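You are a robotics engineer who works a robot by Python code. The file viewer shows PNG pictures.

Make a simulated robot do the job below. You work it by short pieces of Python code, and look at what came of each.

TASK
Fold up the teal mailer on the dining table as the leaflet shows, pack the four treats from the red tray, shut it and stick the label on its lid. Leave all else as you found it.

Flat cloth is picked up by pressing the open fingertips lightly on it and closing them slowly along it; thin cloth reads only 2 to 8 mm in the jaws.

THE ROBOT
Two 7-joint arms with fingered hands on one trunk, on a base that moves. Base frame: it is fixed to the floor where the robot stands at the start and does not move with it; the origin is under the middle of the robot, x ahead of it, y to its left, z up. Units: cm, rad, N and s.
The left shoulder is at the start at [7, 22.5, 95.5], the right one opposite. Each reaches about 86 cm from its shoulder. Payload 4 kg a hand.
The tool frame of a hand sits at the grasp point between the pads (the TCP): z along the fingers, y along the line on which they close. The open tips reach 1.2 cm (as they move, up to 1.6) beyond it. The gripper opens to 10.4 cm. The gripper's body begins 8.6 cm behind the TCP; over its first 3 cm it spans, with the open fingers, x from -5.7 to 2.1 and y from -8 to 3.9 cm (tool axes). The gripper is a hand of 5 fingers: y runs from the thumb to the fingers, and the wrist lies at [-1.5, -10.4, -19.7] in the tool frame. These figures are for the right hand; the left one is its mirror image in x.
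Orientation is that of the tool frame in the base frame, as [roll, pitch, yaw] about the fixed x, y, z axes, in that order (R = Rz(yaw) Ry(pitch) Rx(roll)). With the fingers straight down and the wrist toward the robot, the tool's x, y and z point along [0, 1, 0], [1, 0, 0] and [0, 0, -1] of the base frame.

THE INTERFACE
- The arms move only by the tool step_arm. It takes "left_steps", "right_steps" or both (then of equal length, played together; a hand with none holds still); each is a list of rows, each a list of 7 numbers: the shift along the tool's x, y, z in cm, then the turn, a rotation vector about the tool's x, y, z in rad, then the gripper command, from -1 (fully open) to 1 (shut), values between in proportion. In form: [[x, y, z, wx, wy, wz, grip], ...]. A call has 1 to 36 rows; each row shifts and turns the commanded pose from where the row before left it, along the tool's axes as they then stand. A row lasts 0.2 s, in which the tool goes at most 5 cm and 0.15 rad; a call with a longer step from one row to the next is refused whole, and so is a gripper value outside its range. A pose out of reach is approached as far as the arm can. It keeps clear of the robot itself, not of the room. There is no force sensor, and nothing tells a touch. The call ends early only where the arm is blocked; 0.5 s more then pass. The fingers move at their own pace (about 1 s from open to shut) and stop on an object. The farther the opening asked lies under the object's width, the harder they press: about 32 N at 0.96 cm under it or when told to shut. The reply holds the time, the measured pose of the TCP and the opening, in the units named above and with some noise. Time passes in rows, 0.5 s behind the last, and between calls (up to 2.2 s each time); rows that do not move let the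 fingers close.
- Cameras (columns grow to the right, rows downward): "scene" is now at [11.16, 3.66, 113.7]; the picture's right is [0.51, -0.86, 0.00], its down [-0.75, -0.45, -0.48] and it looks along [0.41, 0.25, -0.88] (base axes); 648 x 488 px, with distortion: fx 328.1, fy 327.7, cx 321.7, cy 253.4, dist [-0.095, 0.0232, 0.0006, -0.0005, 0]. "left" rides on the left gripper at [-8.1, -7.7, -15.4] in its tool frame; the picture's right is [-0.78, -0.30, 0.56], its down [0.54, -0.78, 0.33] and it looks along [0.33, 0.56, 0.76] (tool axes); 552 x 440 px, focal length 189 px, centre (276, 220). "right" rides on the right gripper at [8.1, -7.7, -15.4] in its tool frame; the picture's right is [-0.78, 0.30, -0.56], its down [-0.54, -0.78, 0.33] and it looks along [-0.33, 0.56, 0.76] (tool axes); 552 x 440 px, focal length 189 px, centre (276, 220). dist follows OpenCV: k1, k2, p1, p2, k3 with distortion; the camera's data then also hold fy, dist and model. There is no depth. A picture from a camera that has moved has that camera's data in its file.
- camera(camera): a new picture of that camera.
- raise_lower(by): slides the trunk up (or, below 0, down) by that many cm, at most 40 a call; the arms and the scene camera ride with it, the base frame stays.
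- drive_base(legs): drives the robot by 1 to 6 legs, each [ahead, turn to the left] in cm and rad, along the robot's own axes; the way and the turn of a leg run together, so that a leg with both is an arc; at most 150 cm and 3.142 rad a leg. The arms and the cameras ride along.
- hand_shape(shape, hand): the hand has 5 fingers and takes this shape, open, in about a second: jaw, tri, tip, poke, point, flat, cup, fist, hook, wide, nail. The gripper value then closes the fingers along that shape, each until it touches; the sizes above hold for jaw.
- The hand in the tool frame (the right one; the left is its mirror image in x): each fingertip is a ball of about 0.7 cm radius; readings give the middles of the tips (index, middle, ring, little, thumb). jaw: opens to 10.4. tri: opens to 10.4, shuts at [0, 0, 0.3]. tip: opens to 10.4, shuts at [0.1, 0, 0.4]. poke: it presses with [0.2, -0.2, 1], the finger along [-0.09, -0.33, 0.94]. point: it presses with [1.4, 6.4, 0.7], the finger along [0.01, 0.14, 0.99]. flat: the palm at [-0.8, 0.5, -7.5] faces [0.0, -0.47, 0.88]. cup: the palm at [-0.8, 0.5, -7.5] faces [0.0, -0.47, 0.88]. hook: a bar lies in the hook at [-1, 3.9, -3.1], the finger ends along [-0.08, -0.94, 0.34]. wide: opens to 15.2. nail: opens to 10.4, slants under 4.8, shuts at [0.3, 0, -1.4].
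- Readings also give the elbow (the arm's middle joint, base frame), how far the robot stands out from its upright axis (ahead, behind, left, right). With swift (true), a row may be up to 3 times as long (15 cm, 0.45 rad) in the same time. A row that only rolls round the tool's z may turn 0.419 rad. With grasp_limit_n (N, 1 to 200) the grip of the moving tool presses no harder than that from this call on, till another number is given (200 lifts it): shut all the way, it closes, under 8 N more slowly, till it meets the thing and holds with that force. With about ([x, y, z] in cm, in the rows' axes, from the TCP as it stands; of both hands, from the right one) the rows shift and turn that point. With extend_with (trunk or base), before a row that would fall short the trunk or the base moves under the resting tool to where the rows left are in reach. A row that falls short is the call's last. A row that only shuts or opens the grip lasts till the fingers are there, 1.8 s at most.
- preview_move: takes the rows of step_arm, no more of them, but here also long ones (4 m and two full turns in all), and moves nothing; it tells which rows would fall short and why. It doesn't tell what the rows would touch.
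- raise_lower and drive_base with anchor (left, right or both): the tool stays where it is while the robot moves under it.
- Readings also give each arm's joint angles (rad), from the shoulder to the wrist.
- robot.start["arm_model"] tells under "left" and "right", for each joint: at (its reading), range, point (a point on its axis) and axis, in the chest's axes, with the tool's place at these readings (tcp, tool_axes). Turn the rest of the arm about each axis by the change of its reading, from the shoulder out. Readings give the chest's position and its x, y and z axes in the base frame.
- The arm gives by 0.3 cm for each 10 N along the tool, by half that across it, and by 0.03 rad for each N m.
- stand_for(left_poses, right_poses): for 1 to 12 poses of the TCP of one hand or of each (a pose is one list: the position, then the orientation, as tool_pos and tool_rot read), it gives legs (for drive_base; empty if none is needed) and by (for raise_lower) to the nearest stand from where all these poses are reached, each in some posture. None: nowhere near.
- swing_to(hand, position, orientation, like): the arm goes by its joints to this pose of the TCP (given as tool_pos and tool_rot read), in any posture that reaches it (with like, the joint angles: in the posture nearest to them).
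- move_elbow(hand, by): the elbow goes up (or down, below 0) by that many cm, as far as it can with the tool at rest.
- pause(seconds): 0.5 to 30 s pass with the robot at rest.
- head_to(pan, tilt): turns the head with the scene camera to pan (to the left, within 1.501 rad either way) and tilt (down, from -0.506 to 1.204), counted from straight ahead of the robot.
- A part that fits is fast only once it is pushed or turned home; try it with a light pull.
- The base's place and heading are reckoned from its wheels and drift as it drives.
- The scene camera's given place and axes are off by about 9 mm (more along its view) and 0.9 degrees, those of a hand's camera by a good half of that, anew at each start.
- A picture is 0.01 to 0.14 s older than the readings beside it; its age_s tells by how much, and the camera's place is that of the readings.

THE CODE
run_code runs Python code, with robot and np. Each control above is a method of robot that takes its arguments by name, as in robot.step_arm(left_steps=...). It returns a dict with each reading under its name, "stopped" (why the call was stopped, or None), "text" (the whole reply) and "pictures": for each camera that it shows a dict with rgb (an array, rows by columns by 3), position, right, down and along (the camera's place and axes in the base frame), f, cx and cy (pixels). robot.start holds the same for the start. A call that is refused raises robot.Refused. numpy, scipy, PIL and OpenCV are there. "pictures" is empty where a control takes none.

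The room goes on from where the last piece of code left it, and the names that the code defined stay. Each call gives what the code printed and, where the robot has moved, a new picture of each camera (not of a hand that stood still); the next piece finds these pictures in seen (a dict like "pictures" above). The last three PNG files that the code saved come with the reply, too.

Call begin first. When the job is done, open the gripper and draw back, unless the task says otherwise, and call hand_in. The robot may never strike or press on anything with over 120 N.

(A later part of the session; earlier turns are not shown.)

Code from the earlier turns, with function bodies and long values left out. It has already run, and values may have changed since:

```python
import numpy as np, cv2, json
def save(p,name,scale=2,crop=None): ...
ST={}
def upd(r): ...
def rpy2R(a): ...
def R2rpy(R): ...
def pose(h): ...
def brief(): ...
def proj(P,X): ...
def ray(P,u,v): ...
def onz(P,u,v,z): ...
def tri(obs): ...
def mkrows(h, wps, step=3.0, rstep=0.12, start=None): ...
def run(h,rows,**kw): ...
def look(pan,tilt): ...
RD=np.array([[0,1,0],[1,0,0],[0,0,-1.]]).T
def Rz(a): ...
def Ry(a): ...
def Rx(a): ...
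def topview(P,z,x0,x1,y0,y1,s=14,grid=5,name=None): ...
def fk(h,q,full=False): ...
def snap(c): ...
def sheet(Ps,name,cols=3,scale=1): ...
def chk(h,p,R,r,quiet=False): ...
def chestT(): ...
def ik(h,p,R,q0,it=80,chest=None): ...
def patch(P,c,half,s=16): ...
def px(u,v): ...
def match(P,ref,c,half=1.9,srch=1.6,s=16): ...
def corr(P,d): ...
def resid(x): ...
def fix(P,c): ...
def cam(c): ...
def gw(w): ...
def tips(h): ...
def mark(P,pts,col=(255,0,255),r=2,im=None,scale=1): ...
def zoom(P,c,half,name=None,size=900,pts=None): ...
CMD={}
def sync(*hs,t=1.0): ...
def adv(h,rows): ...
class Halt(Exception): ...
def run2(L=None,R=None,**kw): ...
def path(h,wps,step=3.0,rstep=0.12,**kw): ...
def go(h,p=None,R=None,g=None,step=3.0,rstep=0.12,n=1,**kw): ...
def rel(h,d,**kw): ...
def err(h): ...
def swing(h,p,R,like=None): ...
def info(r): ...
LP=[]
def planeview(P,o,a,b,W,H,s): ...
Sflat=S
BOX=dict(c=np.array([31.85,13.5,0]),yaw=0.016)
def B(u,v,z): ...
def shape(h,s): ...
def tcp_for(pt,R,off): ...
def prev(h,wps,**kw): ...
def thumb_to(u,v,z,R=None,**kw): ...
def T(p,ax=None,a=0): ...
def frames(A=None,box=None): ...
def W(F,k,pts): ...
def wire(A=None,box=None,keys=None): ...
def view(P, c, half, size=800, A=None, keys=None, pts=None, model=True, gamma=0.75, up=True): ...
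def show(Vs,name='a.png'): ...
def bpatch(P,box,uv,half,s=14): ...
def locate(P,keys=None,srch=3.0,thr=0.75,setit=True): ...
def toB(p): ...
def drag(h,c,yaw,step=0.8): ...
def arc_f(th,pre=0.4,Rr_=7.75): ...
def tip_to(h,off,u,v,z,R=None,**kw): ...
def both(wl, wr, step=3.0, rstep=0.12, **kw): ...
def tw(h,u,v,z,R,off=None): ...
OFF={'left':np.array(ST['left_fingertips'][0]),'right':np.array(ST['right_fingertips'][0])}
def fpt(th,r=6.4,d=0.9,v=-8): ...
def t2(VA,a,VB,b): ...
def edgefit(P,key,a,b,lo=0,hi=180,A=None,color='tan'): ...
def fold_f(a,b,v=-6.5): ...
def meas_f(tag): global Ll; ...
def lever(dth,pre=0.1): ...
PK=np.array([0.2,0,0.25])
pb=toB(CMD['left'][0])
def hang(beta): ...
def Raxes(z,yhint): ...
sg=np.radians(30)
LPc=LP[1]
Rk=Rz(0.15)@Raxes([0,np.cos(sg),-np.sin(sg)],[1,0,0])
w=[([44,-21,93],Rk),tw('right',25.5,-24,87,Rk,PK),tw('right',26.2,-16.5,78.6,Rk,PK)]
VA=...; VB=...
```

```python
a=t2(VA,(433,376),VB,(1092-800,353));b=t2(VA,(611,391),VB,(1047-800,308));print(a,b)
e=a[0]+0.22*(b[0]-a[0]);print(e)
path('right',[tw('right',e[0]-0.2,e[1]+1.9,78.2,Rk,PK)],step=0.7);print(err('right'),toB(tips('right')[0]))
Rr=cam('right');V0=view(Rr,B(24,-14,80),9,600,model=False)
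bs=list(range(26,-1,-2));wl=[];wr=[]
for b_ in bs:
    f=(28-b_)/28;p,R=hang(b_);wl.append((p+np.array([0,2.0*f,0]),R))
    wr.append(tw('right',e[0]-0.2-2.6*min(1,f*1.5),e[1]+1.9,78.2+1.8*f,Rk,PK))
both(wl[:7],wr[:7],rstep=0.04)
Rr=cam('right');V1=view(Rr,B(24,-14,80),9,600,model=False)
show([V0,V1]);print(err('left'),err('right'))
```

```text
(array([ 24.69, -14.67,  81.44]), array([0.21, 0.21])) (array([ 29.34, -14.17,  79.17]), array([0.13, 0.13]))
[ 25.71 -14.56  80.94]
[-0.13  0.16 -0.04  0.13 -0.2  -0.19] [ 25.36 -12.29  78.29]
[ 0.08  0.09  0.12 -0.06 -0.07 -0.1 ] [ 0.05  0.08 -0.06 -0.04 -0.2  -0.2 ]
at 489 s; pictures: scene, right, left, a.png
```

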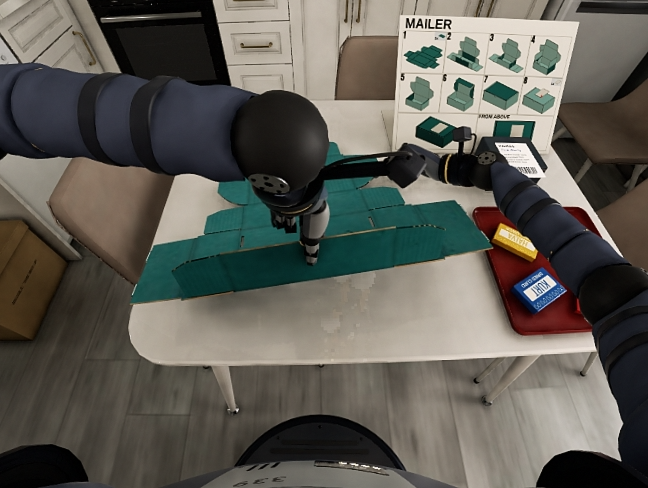

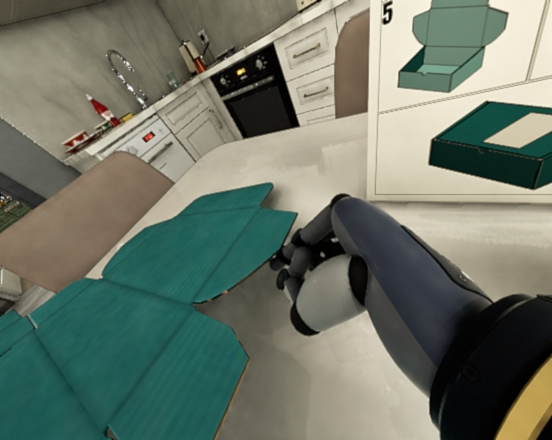

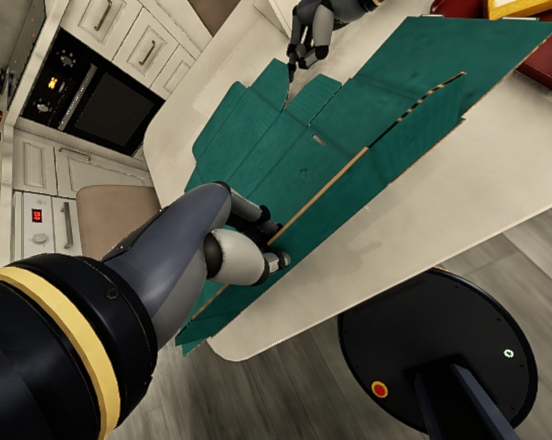

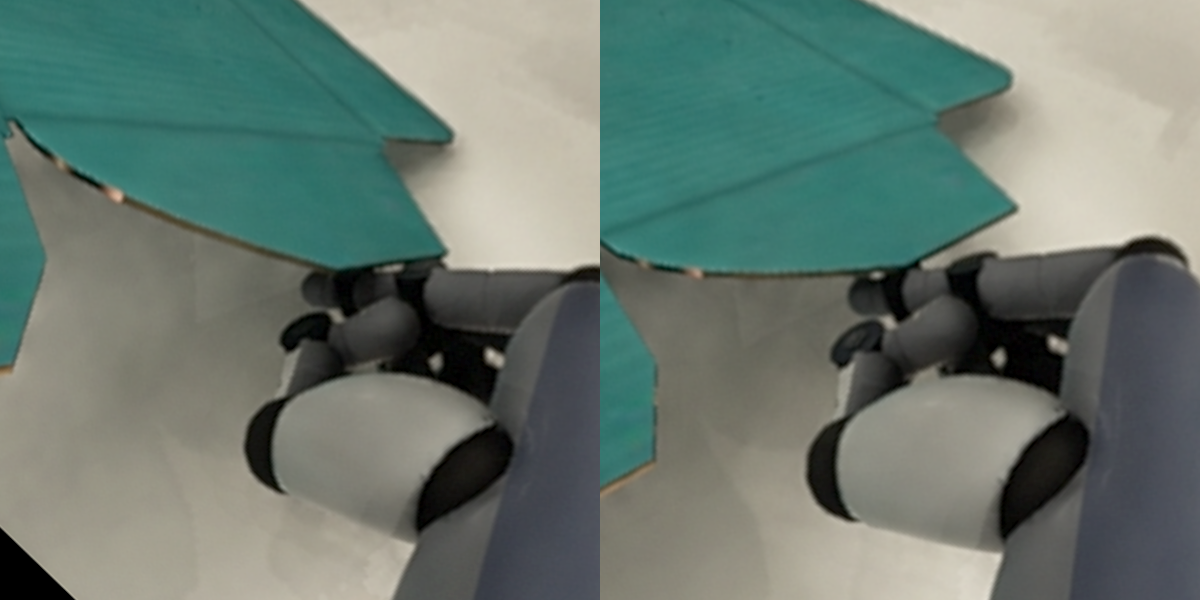

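```python
Ll=cam('left');VA=view(Rr,B(22,-13,81),8,800,model=False,pts=tips('right'));VB=view(Ll,B(22,-13,81),8,800,model=False,pts=tips('right'));show([VA,VB]);print(toB(tips('right')))
```

```text
[[ 23.72 -12.52  78.99]
 [ 23.92 -17.45  80.52]
 [ 23.8  -19.01  79.62]
 [ 23.86 -20.15  78.9 ]
 [ 23.86 -16.12  81.57]]
at 489 s; pictures: a.png
```

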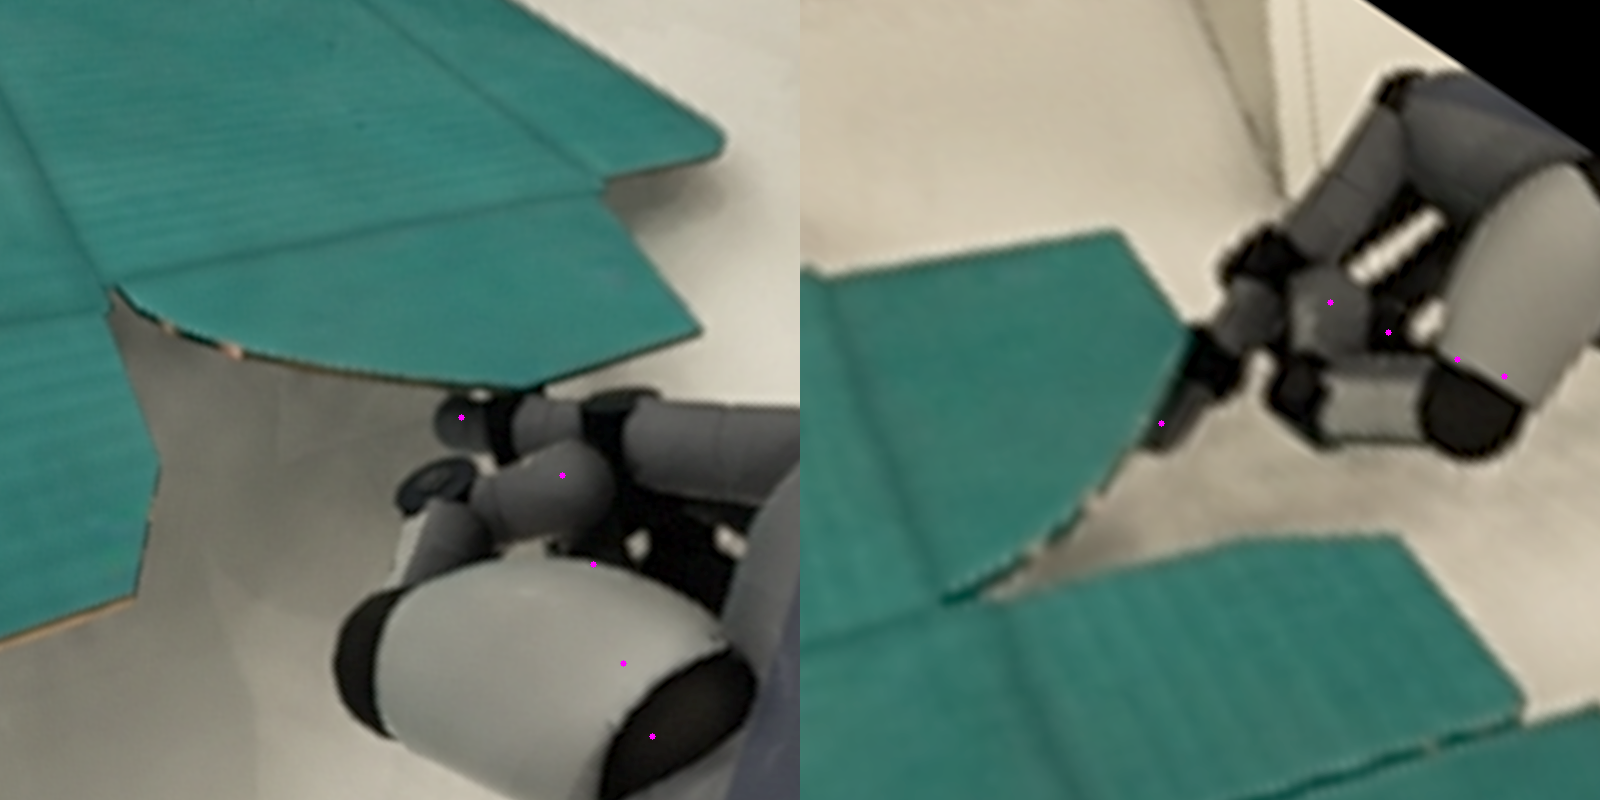

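```python
def Rpoke(sig,yaw=0.15): 
    s=np.radians(sig);return Rz(yaw)@Raxes([0,np.cos(s),-np.sin(s)],[1,0,0])
wl=[];wr=[]
for i,b_ in enumerate(bs[7:]):
    f=(28-b_)/28;p,R=hang(b_);wl.append((p+np.array([0,2.0*f,0]),R));k=(i+1)/7
    wr.append(tw('right',23.8+0.5*min(1,2*k),-12.6+0.7*min(1,2*k),79.1+1.9*k,Rpoke(30-12*k),PK))
both(wl,wr,rstep=0.04);print(err('left'),err('right'))
Ll=cam('left');Rr=cam('right');S=cam('scene')
VA=view(Rr,B(22,-13,81),10,600,model=False,pts=tips('right'));VB=view(Ll,B(22,-13,81),10,600,model=False,pts=tips('right'));show([VA,VB,view(S,B(8,0,76),36,600)])
```

```text
[ 0.08  0.08 -0.01  0.06 -0.03 -0.05] [-0.01  0.07 -0.05  0.14 -0.02 -0.13]
at 491 s; pictures: scene, right, left, a.png
```

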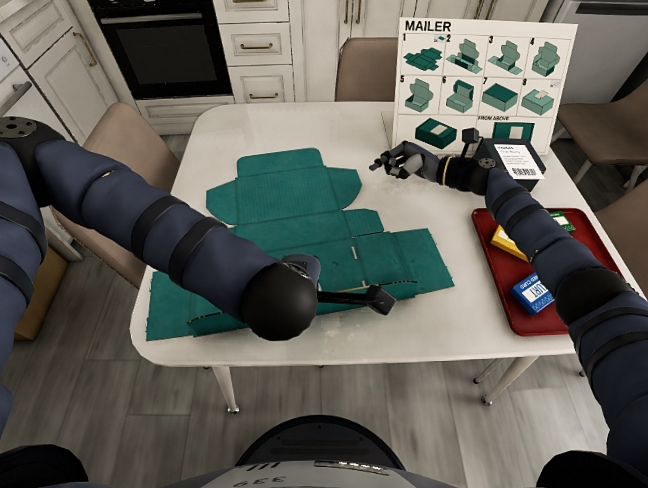

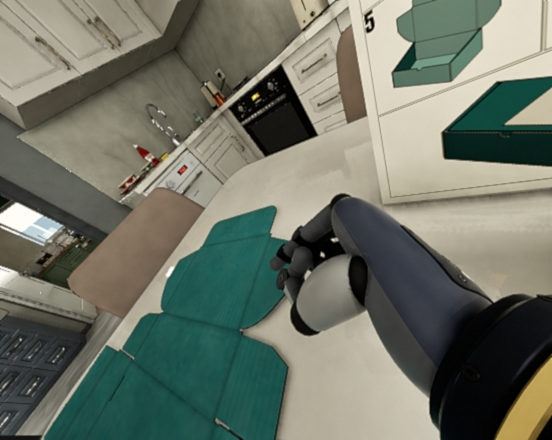

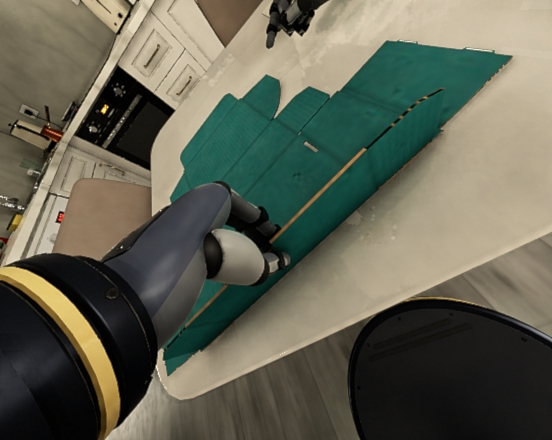

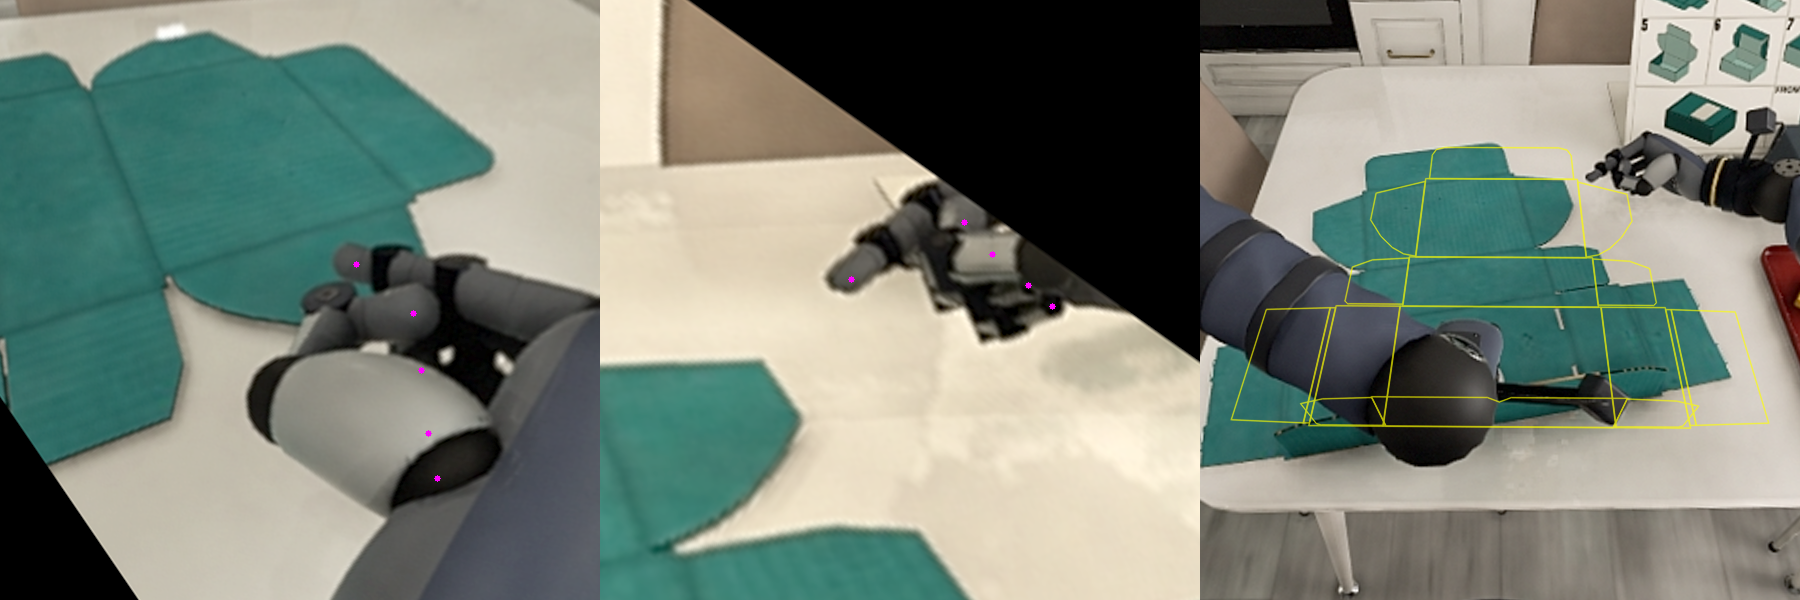

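```python
BOX.update(c=np.array([28.0,16.8,0]),yaw=0.2);locate(S,srch=3)
path('right',[([46,-14,92],Rpoke(40,0)),([42,-14,90],Rz(0.2)@RD)])
shape('right','nail');go('right',g=0.1,n=4);OFF['right']=np.array(ST['right_fingertips'][0]);sync()
def square(Pv1,yaw1):
    Ri=Rz(BOX['yaw'])@Ry(0.15)@RD
    path('right',[tw('right',9,-24.5,82,Ri)]);path('right',[tw('right',9,-24.5,75.55,Ri)],step=1);path('right',[tw('right',7.7,-24.5,75.55,Ri)],step=.5)
    pl=toB(CMD['left'][0]);Pv=B(-7.9,0,0);y0=BOX['yaw'];wl=[];wr=[]
    for f in np.linspace(0,1,13)[1:]:
        yw=y0+f*(yaw1-y0)
        BOX.update(c=Pv+f*(np.array([*Pv1,0])-Pv)+Rz(yw)@np.array([7.9,0,0]),yaw=yw)
        wr.append(tw('right',7.7,-24.5,75.55,Rz(yw)@Ry(0.15)@RD));wl.append((B(*pl),Rz(yw-0.18)@Ry(0.05)@RD))
    both(wl,wr,step=0.8)
    Ri=CMD['right'][1];path('right',[tw('right',8.8,-24.5,75.8,Ri),tw('right',9,-27,86,Ri)])
square((20.0,13.0),-0.06)
S=cam('scene');locate(S);brief()
```

```text
box [28.11 16.8 ] 0.184 {'sRf': 0.09, 'wLn': 0.1, 'wRf': 0.05, 'wRn': 0.05, 'lL': 0.01, 'lR': 0.06, 'tL': 0.15, 'tR': 0.09}
box [27.82 12.63] -0.053 {'sRf': 0.06, 'wLn': 0.11, 'wRf': 0.05, 'wRn': 0.02, 'lL': 0.01, 'lR': 0.06, 'tL': 0.14, 'tR': 0.08}
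left [20.25 12.83 80.35] [-3.097, 0.002, 1.335] w 0.0 tri q [1.55, 0.307, -1.881, 2.335, 0.756, -1.541, 1.911] elb [24.17, 44.1, 107.41]
right [ 32.09 -15.    85.15] [-2.989, -0.003, 1.515] w 4.72 nail q [1.201, 1.199, -1.227, 2.136, 1.054, -1.351, 0.979] elb [4.01, -39.02, 104.38]
t 507.2 stopped None chest [-15.43, 13.98, 108.76] base [-15.21, 13.9, -0.016]
at 507 s; pictures: scene, right, left
```

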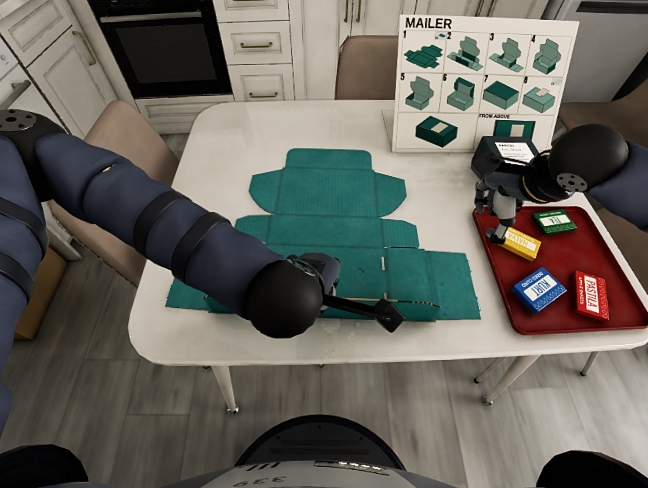

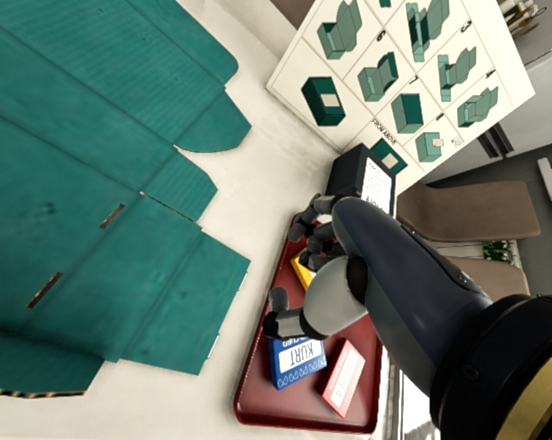

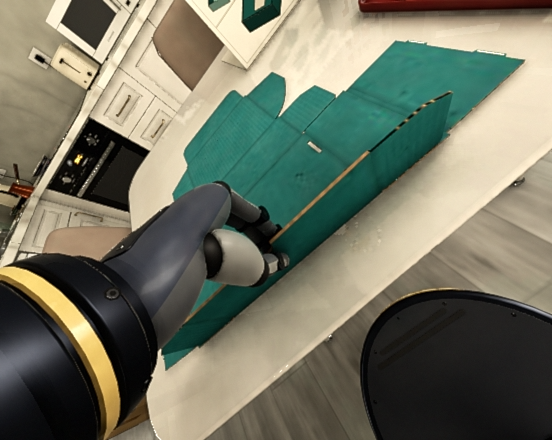

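```python
sync(); brief()
S=cam('scene');locate(S)
def Rsup(th,sig=15,inpl=0.0):
    s=np.radians(sig)
    return Rz(BOX['yaw'])@Ry(-np.radians(th))@Rz(inpl)@Raxes([0,np.cos(s),-np.sin(s)],[0,0,-1])
go('right',[36,-20,95],Rz(0.3)@RD);shape('right','tri');go('right',g=gw(4),n=3)
q=np.array(ST['right_joint angles'])
for th,p in ((-10,B(25,-19,82)),(-10,B(25,-15,82)),(40,B(20.5,-16,86)),(100,B(4.8,-16,91.5))):
    for like in (q,[1.0,0.5,-0.9,0.8,2.1,-0.9,1.2],[1.0,0.5,-0.9,0.8,0.5,-0.9,-1.5]):
        qq,e=ik('right',p,Rsup(th),like);print(th,qq,round(e,3))
```

```text
left [20.24 12.83 80.36] [-3.097, 0.002, 1.335] w 0.0 tri q [1.55, 0.307, -1.881, 2.337, 0.756, -1.541, 1.911] elb [24.28, 44.04, 107.3]
right [ 32.11 -15.    85.12] [-2.989, -0.001, 1.515] w 4.72 nail q [1.201, 1.199, -1.227, 2.135, 1.056, -1.351, 0.977] elb [3.53, -38.8, 104.46]
t 508.2 stopped None chest [-15.43, 13.98, 108.76] base [-15.21, 13.9, -0.016]
box [27.82 12.62] -0.052 {'sRf': 0.06, 'wLn': 0.15, 'wRf': 0.09, 'wRn': 0.01, 'lL': 0.0, 'lR': 0.07, 'tL': 0.14, 'tR': 0.15}
-10 [ 1.31  0.39 -1.14  0.38  1.85 -1.63  1.6 ] 0.0
-10 [ 1.33  0.4  -1.26  0.38  1.95 -1.61  1.59] 0.0
-10 [ 1.53  0.35 -2.43  0.37 -0.09  1.49 -1.71] 0.0
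-10 [ 1.28  0.39 -1.13  0.5   1.84 -1.58  1.71] 0.0
-10 [ 1.31  0.4  -1.26  0.5   1.96 -1.55  1.7 ] 0.0
-10 [ 1.57  0.33 -2.41  0.5  -0.11  1.39 -1.65] 0.0
40 [ 1.05  0.98 -1.2   1.61  1.64 -0.63  1.76] 0.0
40 [ 1.03  0.97 -1.18  1.61  1.63 -0.64  1.76] 0.0
40 [ 1.94  0.79 -2.54  1.61  0.37  0.21 -2.74] 0.0
100 [ 0.85  1.32 -1.54  2.14  1.54  0.66  0.99] 0.0
100 [ 0.02  1.15 -0.56  2.14  1.28  0.34  1.1 ] 0.0
100 [ 1.01  1.31 -1.73  2.14 -1.58 -0.7  -2.15] 0.0
at 513 s; pictures: scene, right
```

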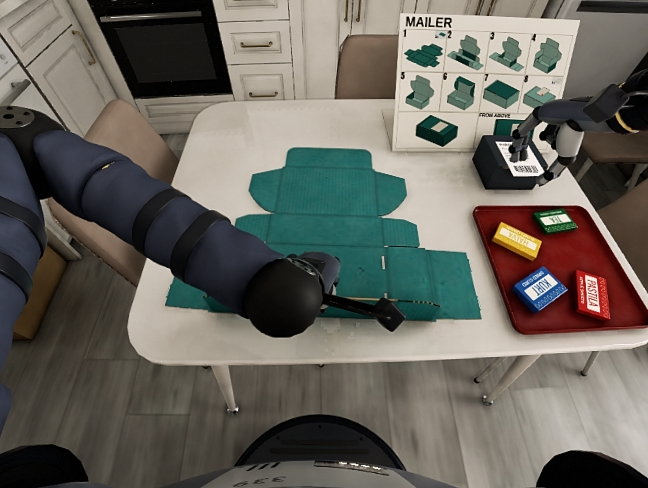

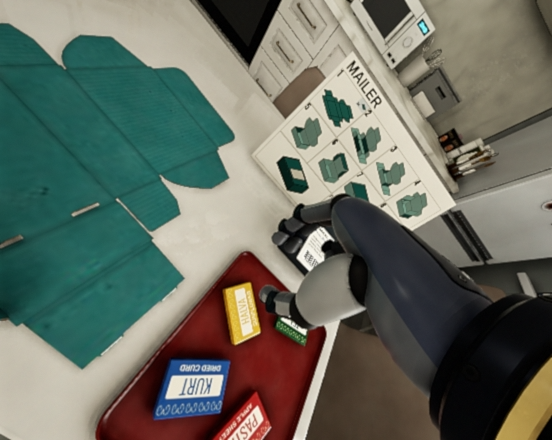

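```python
pb=toB(CMD['left'][0]);print(pb)
def hang(beta):
    b=np.radians(beta);d=np.array([pb[0]-37.65,pb[2]-75.1])
    q=np.array([d[0]*np.cos(b)+d[1]*np.sin(b),-d[0]*np.sin(b)+d[1]*np.cos(b)])
    return (B(37.65+q[0]-0.06*beta,pb[1],75.1+q[1]),Rz(BOX['yaw'])@Ry(0.05+b*0.85)@Rz(-0.18)@RD)
INP=-0.28
wr=[([42,-22,97],Rsup(75,25,INP)),(B(20,-29,92),Rsup(30,20,INP)),(B(24,-25,86),Rsup(-10,15,INP))]
w=[hang(b) for b in range(2,27,2)]
if prev('left',w) and prev('right',wr+[(B(25,-16,82),Rsup(-10,15,INP))]):
    path('right',wr)
    path('left',w,rstep=0.04);print(err('left'),ST['left_fingertips']);sync('right');brief()
    S=cam('scene');Rr=cam('right');Ll=cam('left')
    VA=view(Rr,B(22,-15,81),14,800,model=False);VB=view(Ll,B(22,-15,81),16,800,model=False);show([VA,VB])
```

```text
[-7.58 -0.18 80.36]
left every row is in reach
right every row is in reach
[-0.09  0.07  0.21 -0.06 -0.16 -0.41] [[-0.83, 0.74, 0.42], [0.92, 0.28, 0.29], [2.41, -0.38, -6.57], [3.72, -0.6, -7.01], [-0.05, -0.74, 0.3]]
left [25.47 12.67 99.83] [-2.707, 0.076, 1.348] w 0.0 tri q [1.799, 0.389, -1.417, 1.885, 1.662, -1.602, 1.321] elb [22.34, 46.4, 116.42]
right [ 50.48 -13.68  86.14] [-1.883, 0.159, -0.343] w 4.01 tri q [1.395, 0.773, -1.45, 0.923, 2.096, -1.365, 1.998] elb [15.67, -30.85, 104.78]
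t 523.7 stopped None chest [-15.39, 14.05, 108.94] base [-15.21, 13.9, -0.016]
at 524 s; pictures: scene, right, left, a.png
```

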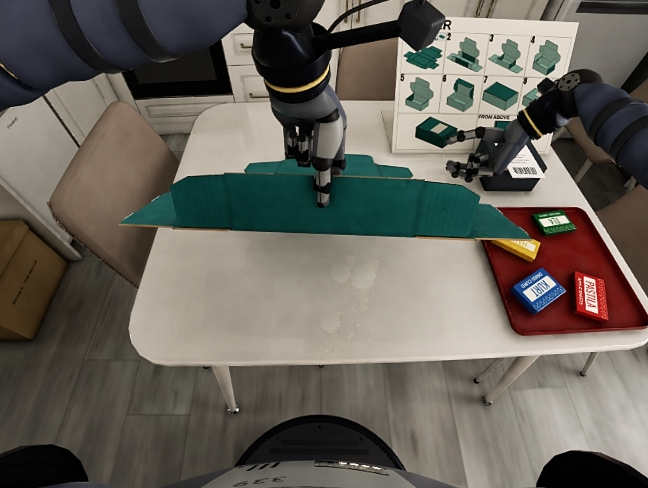

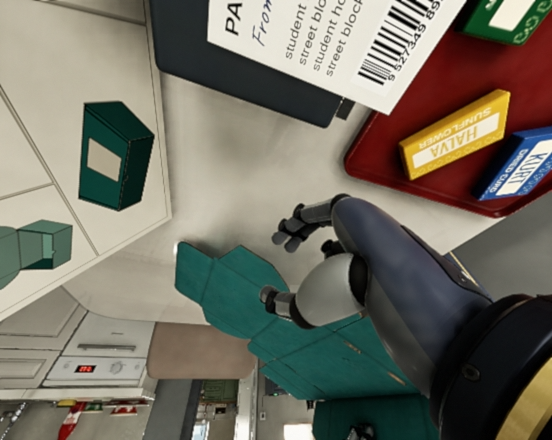

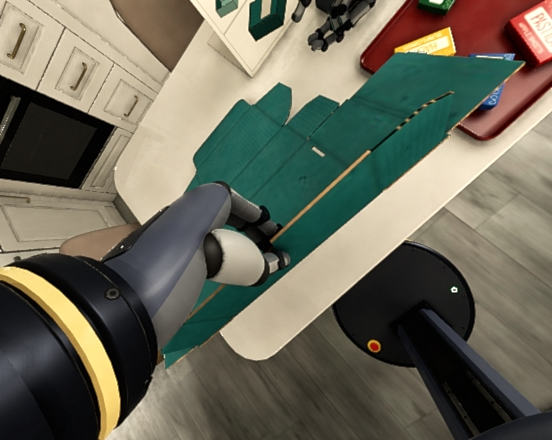

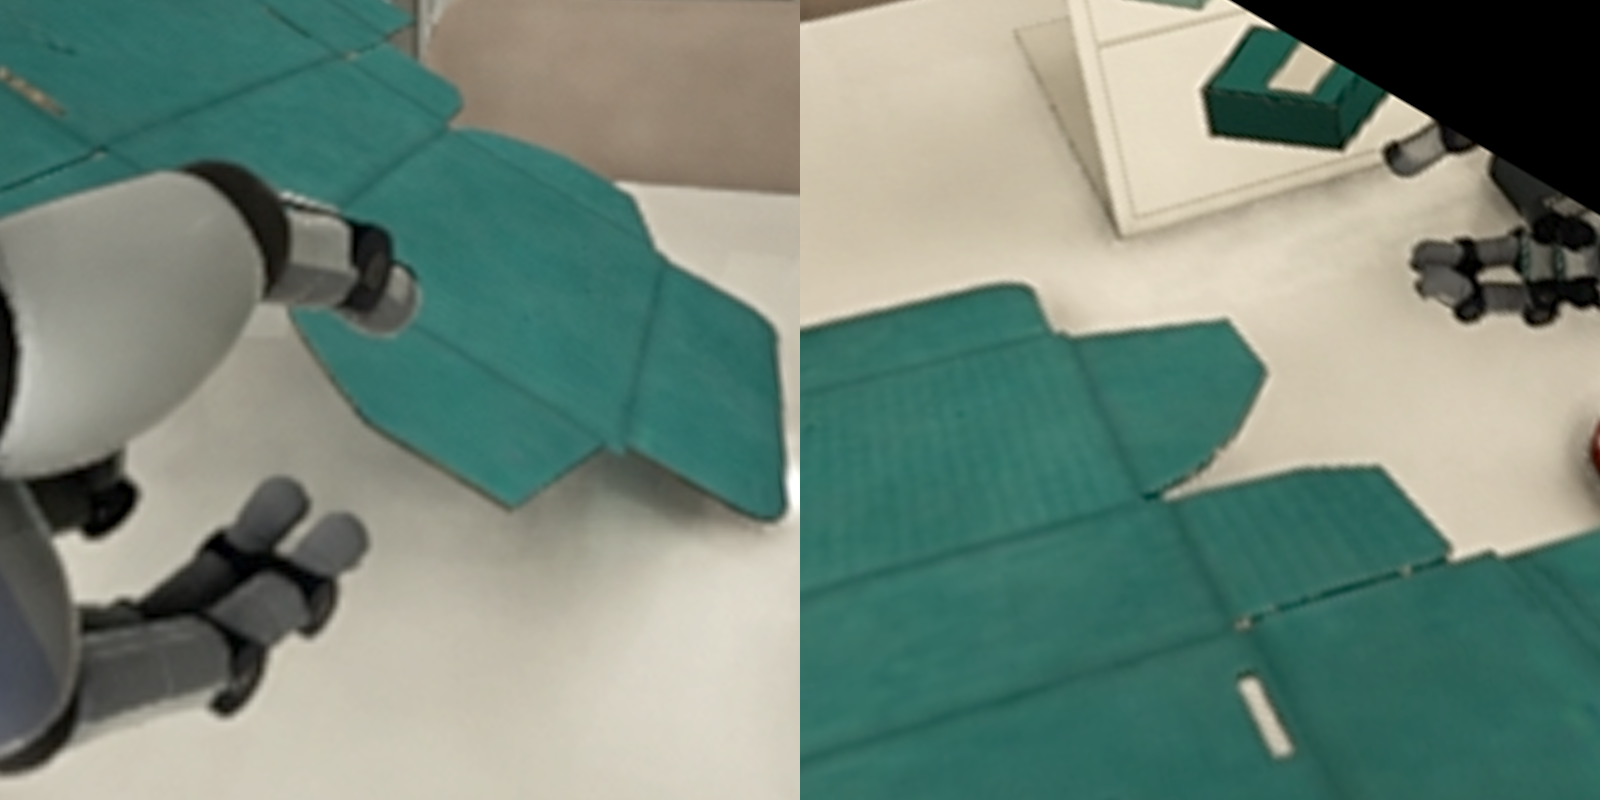

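```python
a=t2(VA,(368,420),VB,(1267-800,372));b=t2(VA,(513,508),VB,(1228-800,320));c=t2(VA,(606,444),VB,(1068-800,336));print(a,b,c)
a,b,c=a[0],b[0],c[0]
nrm=np.cross(b-a,c-a);nrm/=np.linalg.norm(nrm)*np.sign(nrm[2]);ed=(b-a)/np.linalg.norm(b-a);inw=np.cross(nrm,ed);print(nrm,ed,inw)
G=a+0.9*ed+2.4*inw;print(G)
Rg=Rsup(-12,15,INP);Gw=B(*G)+np.array([0,0,0.6]);zt=Rg[:,2].copy();zt[2]=0
w=[(Gw-5*zt+[0,0,0.3],Rg),(Gw-0.3*zt,Rg)]
if abs(G[2]-80.7)<1.2 and prev('right',w):
    path('right',w[:1],step=1.5);path('right',w[1:],step=0.8);print(toB(tips('right')))
    go('right',B(*G)-0.3*zt,g=1.0,grasp_limit_n=25);print(ST['right_gripper_width'],toB(tips('right')))
    Rr=cam('right');Ll=cam('left')
    show([view(Rr,B(*G),7,700,model=False),view(Ll,B(*G),9,700,model=False)])
```

```text
(array([ 21.91, -17.81,  81.77]), array([0.03, 0.03])) (array([ 26.79, -17.89,  79.53]), array([0.02, 0.02])) (array([ 29.  , -11.16,  78.37]), array([0.09, 0.09]))
[0.42 0.02 0.91] [ 0.91 -0.02 -0.42] [ 0.01  1.   -0.02]
[ 22.74 -15.42  81.34]
right every row is in reach
[[ 22.76 -16.2   79.03]
 [ 21.11 -15.83  79.34]
 [ 19.33 -20.01  84.75]
 [ 18.2  -20.25  85.26]
 [ 23.34 -14.77  84.42]]
2.49 [[ 22.92 -15.89  79.1 ]
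 [ 21.22 -15.42  79.47]
 [ 19.27 -19.91  84.09]
 [ 18.14 -20.15  84.6 ]
 [ 23.12 -14.78  83.13]]
at 528 s; pictures: scene, right, a.png
```

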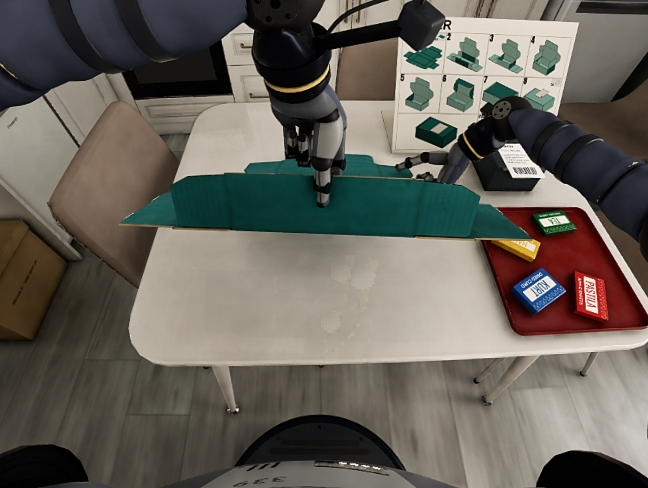

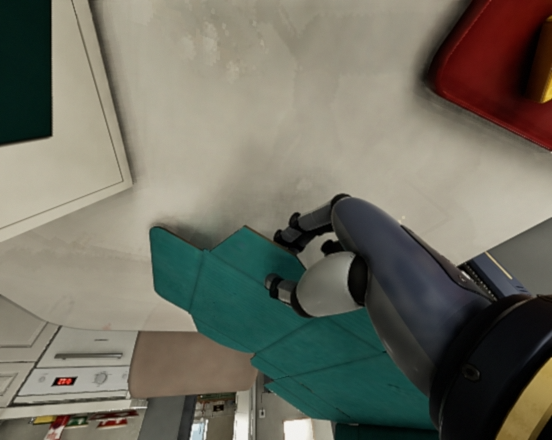

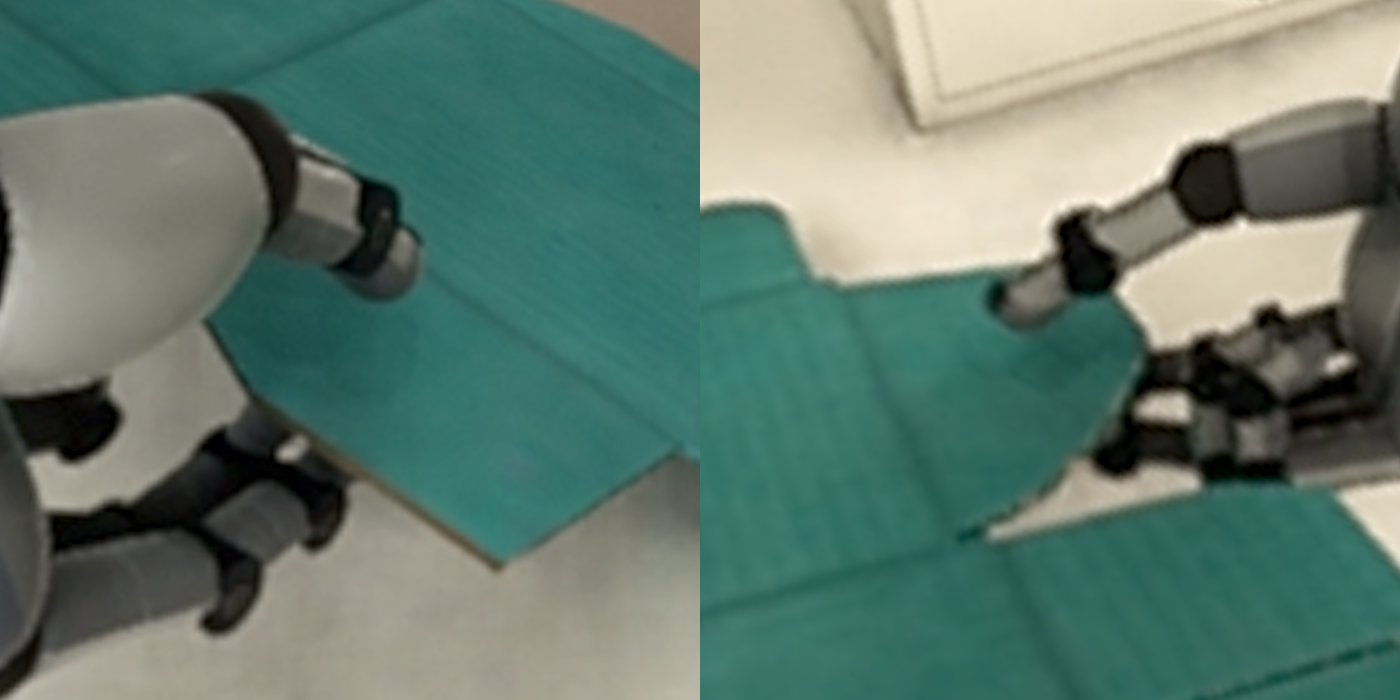

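```python
go('right',g=1.0);upd(robot.pause(seconds=0.5));print(ST['right_gripper_width'],ST['right_fingertips'],toB(tips('right')))
# final: base flat, flap pinch at r=15.3 from the back hinge, raised about 24 deg
RP=15.25
def lidpt(th,v,r=RP): 
    t=np.radians(th);return B(7.7+r*np.cos(t),v,75.15+r*np.sin(t))
pr0=CMD['right'][0].copy();vG=toB(pr0)[1];print(vG)
pl1=hang(0)[0]
wl=[];wr=[]
for b_ in range(24,-1,-2):
    f=(26-b_)/26;p,R=hang(b_)
    pr=pr0+(lidpt(22,vG)-pr0)*f
    wl.append((p,R));wr.append((pr,Rsup(-12+28*f,15,INP)))
    print(round(np.linalg.norm((pr-p)[[0,2]]),1),end=' ')
both(wl,wr,rstep=0.04);print(err('left'),err('right'),ST['right_gripper_width'])
Rr=cam('right');Ll=cam('left');S=cam('scene');locate(S,keys=['sRf','wLn','wRf','wRn','wLf','sLf'])
show([view(Rr,B(15,-5,79),20,700,A=dict(b=22)),view(S,B(8,0,76),36,700,A=dict(b=22))])
```

```text
0.01 [[0.36, 0.5, 0.45], [-0.85, 0.37, 0.21], [-2.46, -0.71, -6.25], [-3.78, -0.64, -6.81], [0.11, -0.61, 0.2]] [[ 22.77 -15.44  80.59]
 [ 21.62 -15.31  81.03]
 [ 19.1  -20.62  84.33]
 [ 17.72 -20.8   84.71]
 [ 22.78 -15.33  81.75]]
-15.699179281092782
30.0 29.8 29.6 29.4 29.2 29.0 28.9 28.8 28.7 28.6 28.6 28.6 28.6 [-0.1   0.02  0.16  0.07  0.07 -0.06] [-0.08  0.01  0.13  0.21  0.18  0.36] 0.01
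box [27.79 12.04] -0.055 {'wLn': 0.71, 'wRf': 1.26, 'wRn': 0.03}
at 532 s; pictures: scene, right, left, a.png
```

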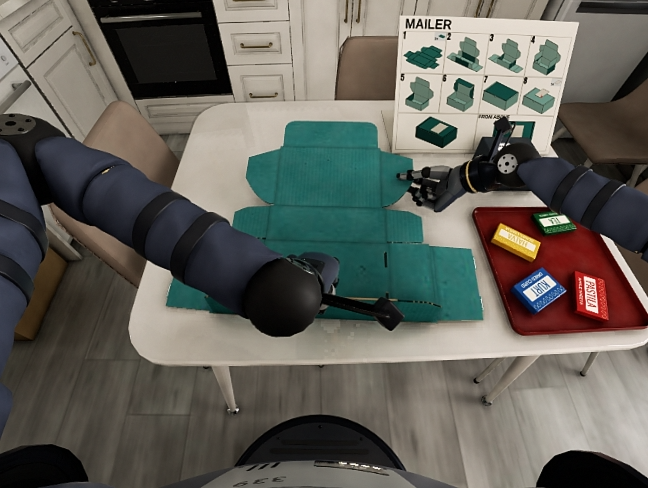

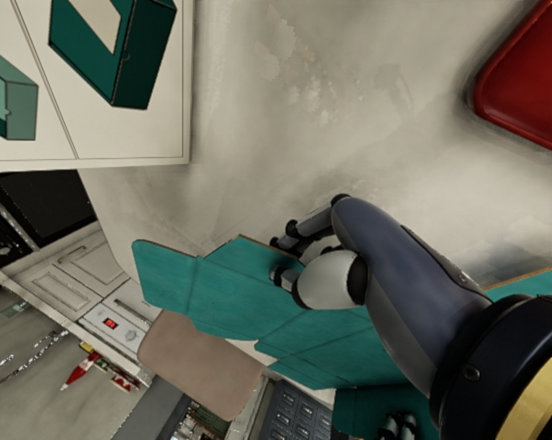

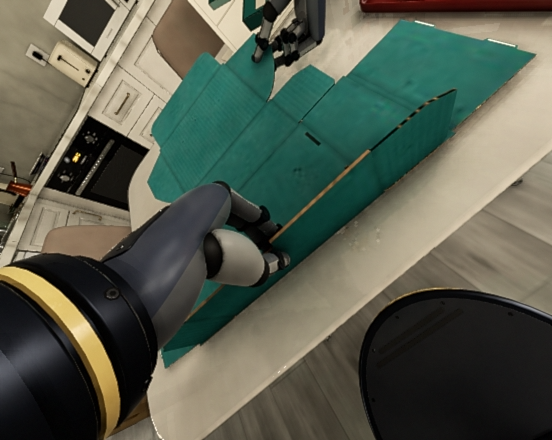

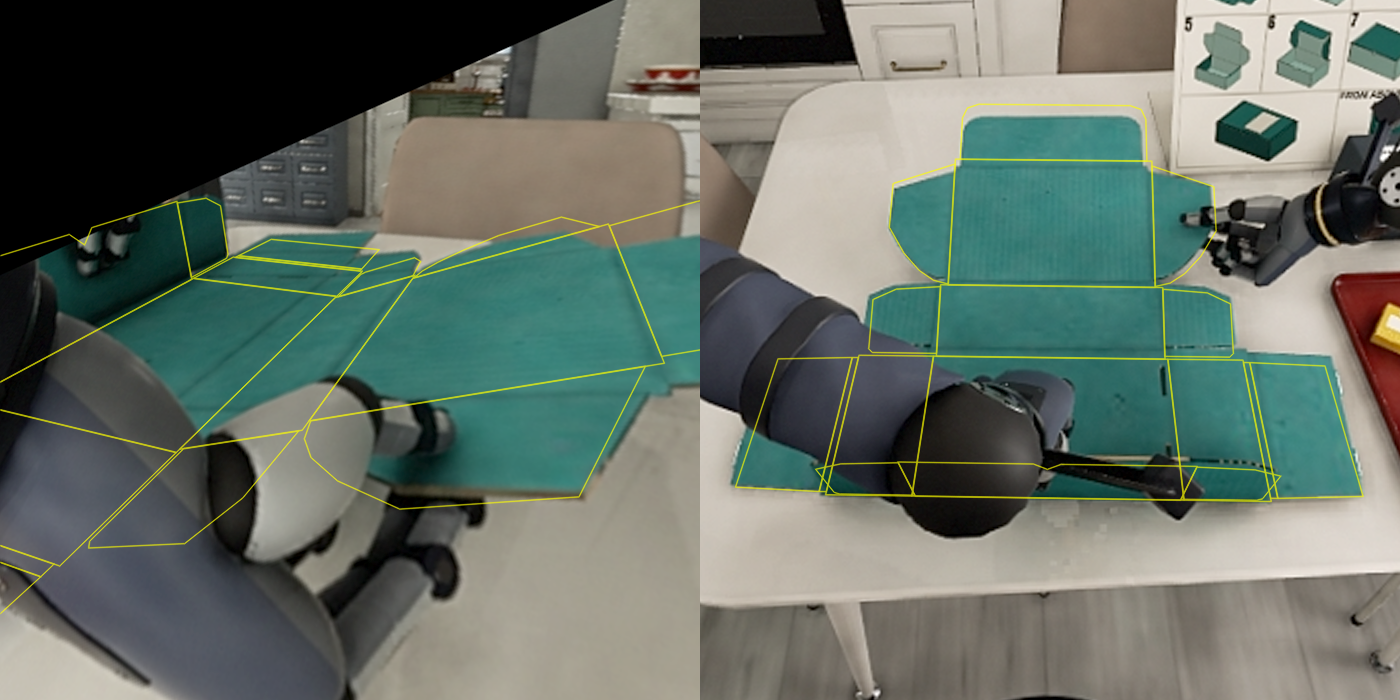

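```python
go('left',g=gw(4));rel('left',[0,0,8]);go('left',B(-3,4,92),Rz(-0.8)@RD)
shape('left','wide')
RH=Rz(-1.55+BOX['yaw'])@RD
go('left',B(-3,0,87),RH);sync('left');go('left',B(-3,0,77),step=2);go('left',B(-3,0,73.8),step=0.8);upd(robot.pause(seconds=.5));print(err('left'),toB(tips('left')))
S=cam('scene');locate(S,keys=['sRf','wLn','wRf','wRn','wLf','sLf']);print(toB(CMD['right'][0]))
Ll=cam('left')
show([view(Ll,B(12,-8,79),20,700,A=dict(b=22)),view(S,B(8,0,76),36,700,A=dict(b=22))])
```

```text
[ 0.27  0.03  0.66 -1.01 -0.6   0.28] [[-3.1  -8.13 75.94]
 [-1.37 -8.4  75.99]
 [ 0.28 -8.23 76.36]
 [ 2.02 -7.56 78.41]
 [-2.94  8.56 75.88]]
box [27.88 12.57] -0.062 {'wLn': 0.24, 'wRf': 0.08, 'wRn': 0.05}
[ 21.93 -15.44  80.86]
at 545 s; pictures: scene, left, a.png
```

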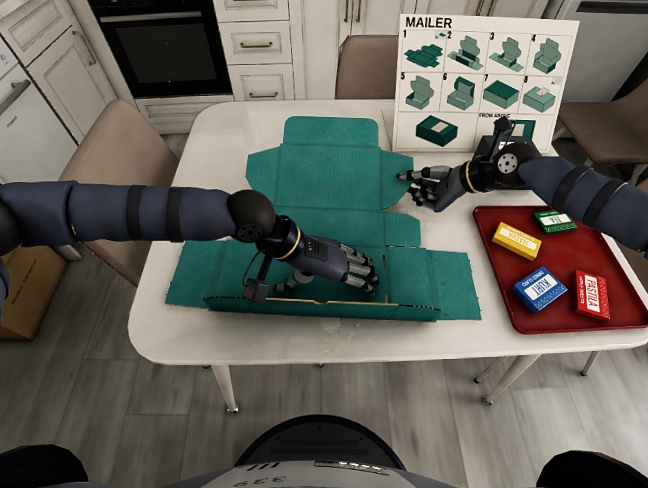

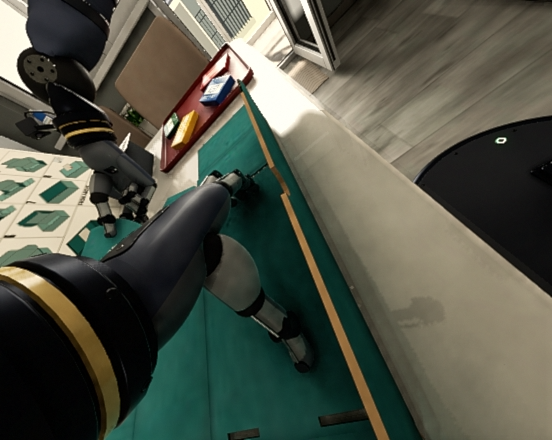

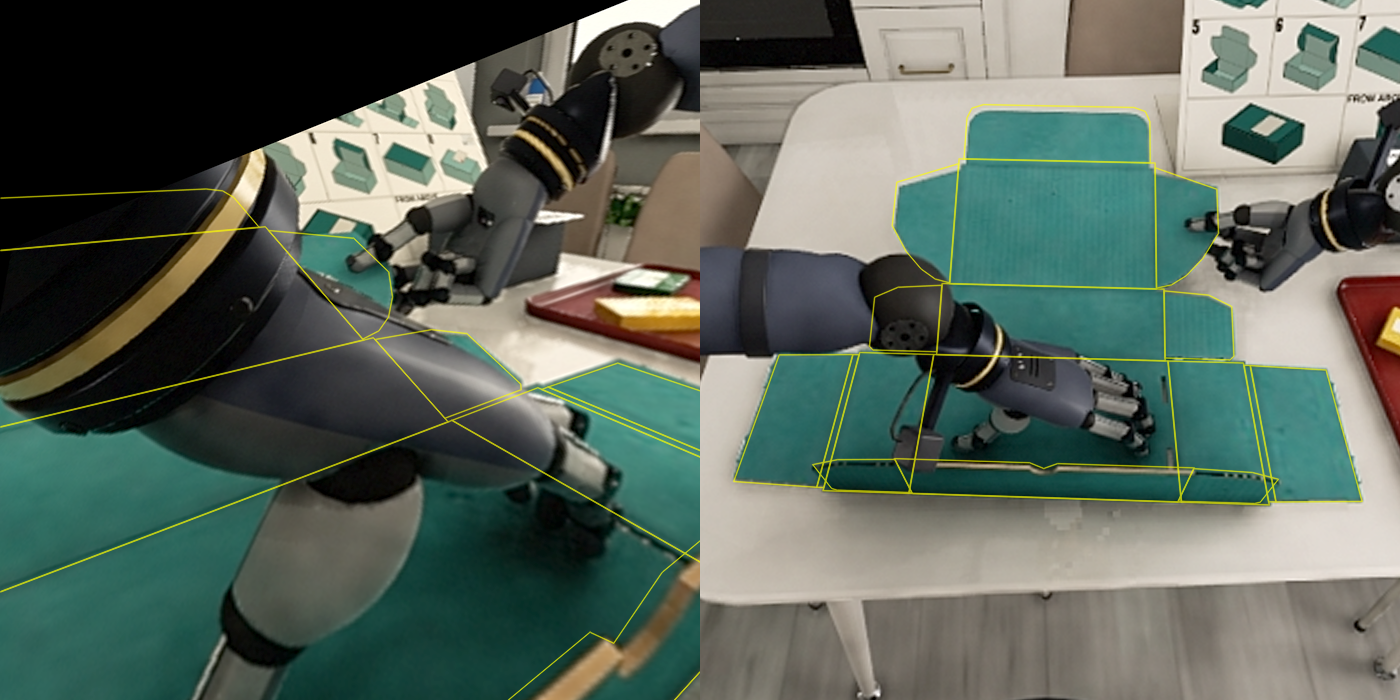

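```python
vG=-15.5
def lidpose(th): return (lidpt(th,vG-0.1*min(1,(th-22)/30)*-1,15.3-0.2*min(1,(th-22)/40)),Rsup(th-6+8*min(1,(th-22)/40),15,INP))
w=[lidpose(t) for t in range(25,96,5)]
if prev('right',w):
    path('right',w[:8],rstep=0.06);print(err('right'),err('left'),ST['right_gripper_width'])
    S=cam('scene');locate(S,keys=['sRf','wLn','wRf','wRn','wLf','sLf'],setit=False);V0=view(S,B(8,0,82),30,700,A=dict(b=52,lid=16))
    path('right',w[8:],rstep=0.06);print(err('right'),err('left'),ST['right_gripper_width'])
    S=cam('scene');locate(S,keys=['sRf','wLn','wRf','wRn','wLf','sLf']);show([V0,view(S,B(8,0,88),30,700,A=dict(b=86,lid=18))])
```

```text
right every row is in reach
[ 0.   -0.2  -0.08 -0.02  0.18  0.02] [ 0.37 -0.01  0.66 -1.29 -0.7   0.51] 0.01
box [27.92 12.49] -0.062 {'wLn': 0.29, 'wRf': 0.2, 'wRn': 0.08}
[-0.   -0.05 -0.   -0.19  0.4   0.11] [ 0.33 -0.2   0.74 -1.35 -0.64  0.17] 0.01
box [27.78 12.59] -0.072 {'wLn': 0.14, 'wRn': 0.14}
at 552 s; pictures: scene, right, a.png
```

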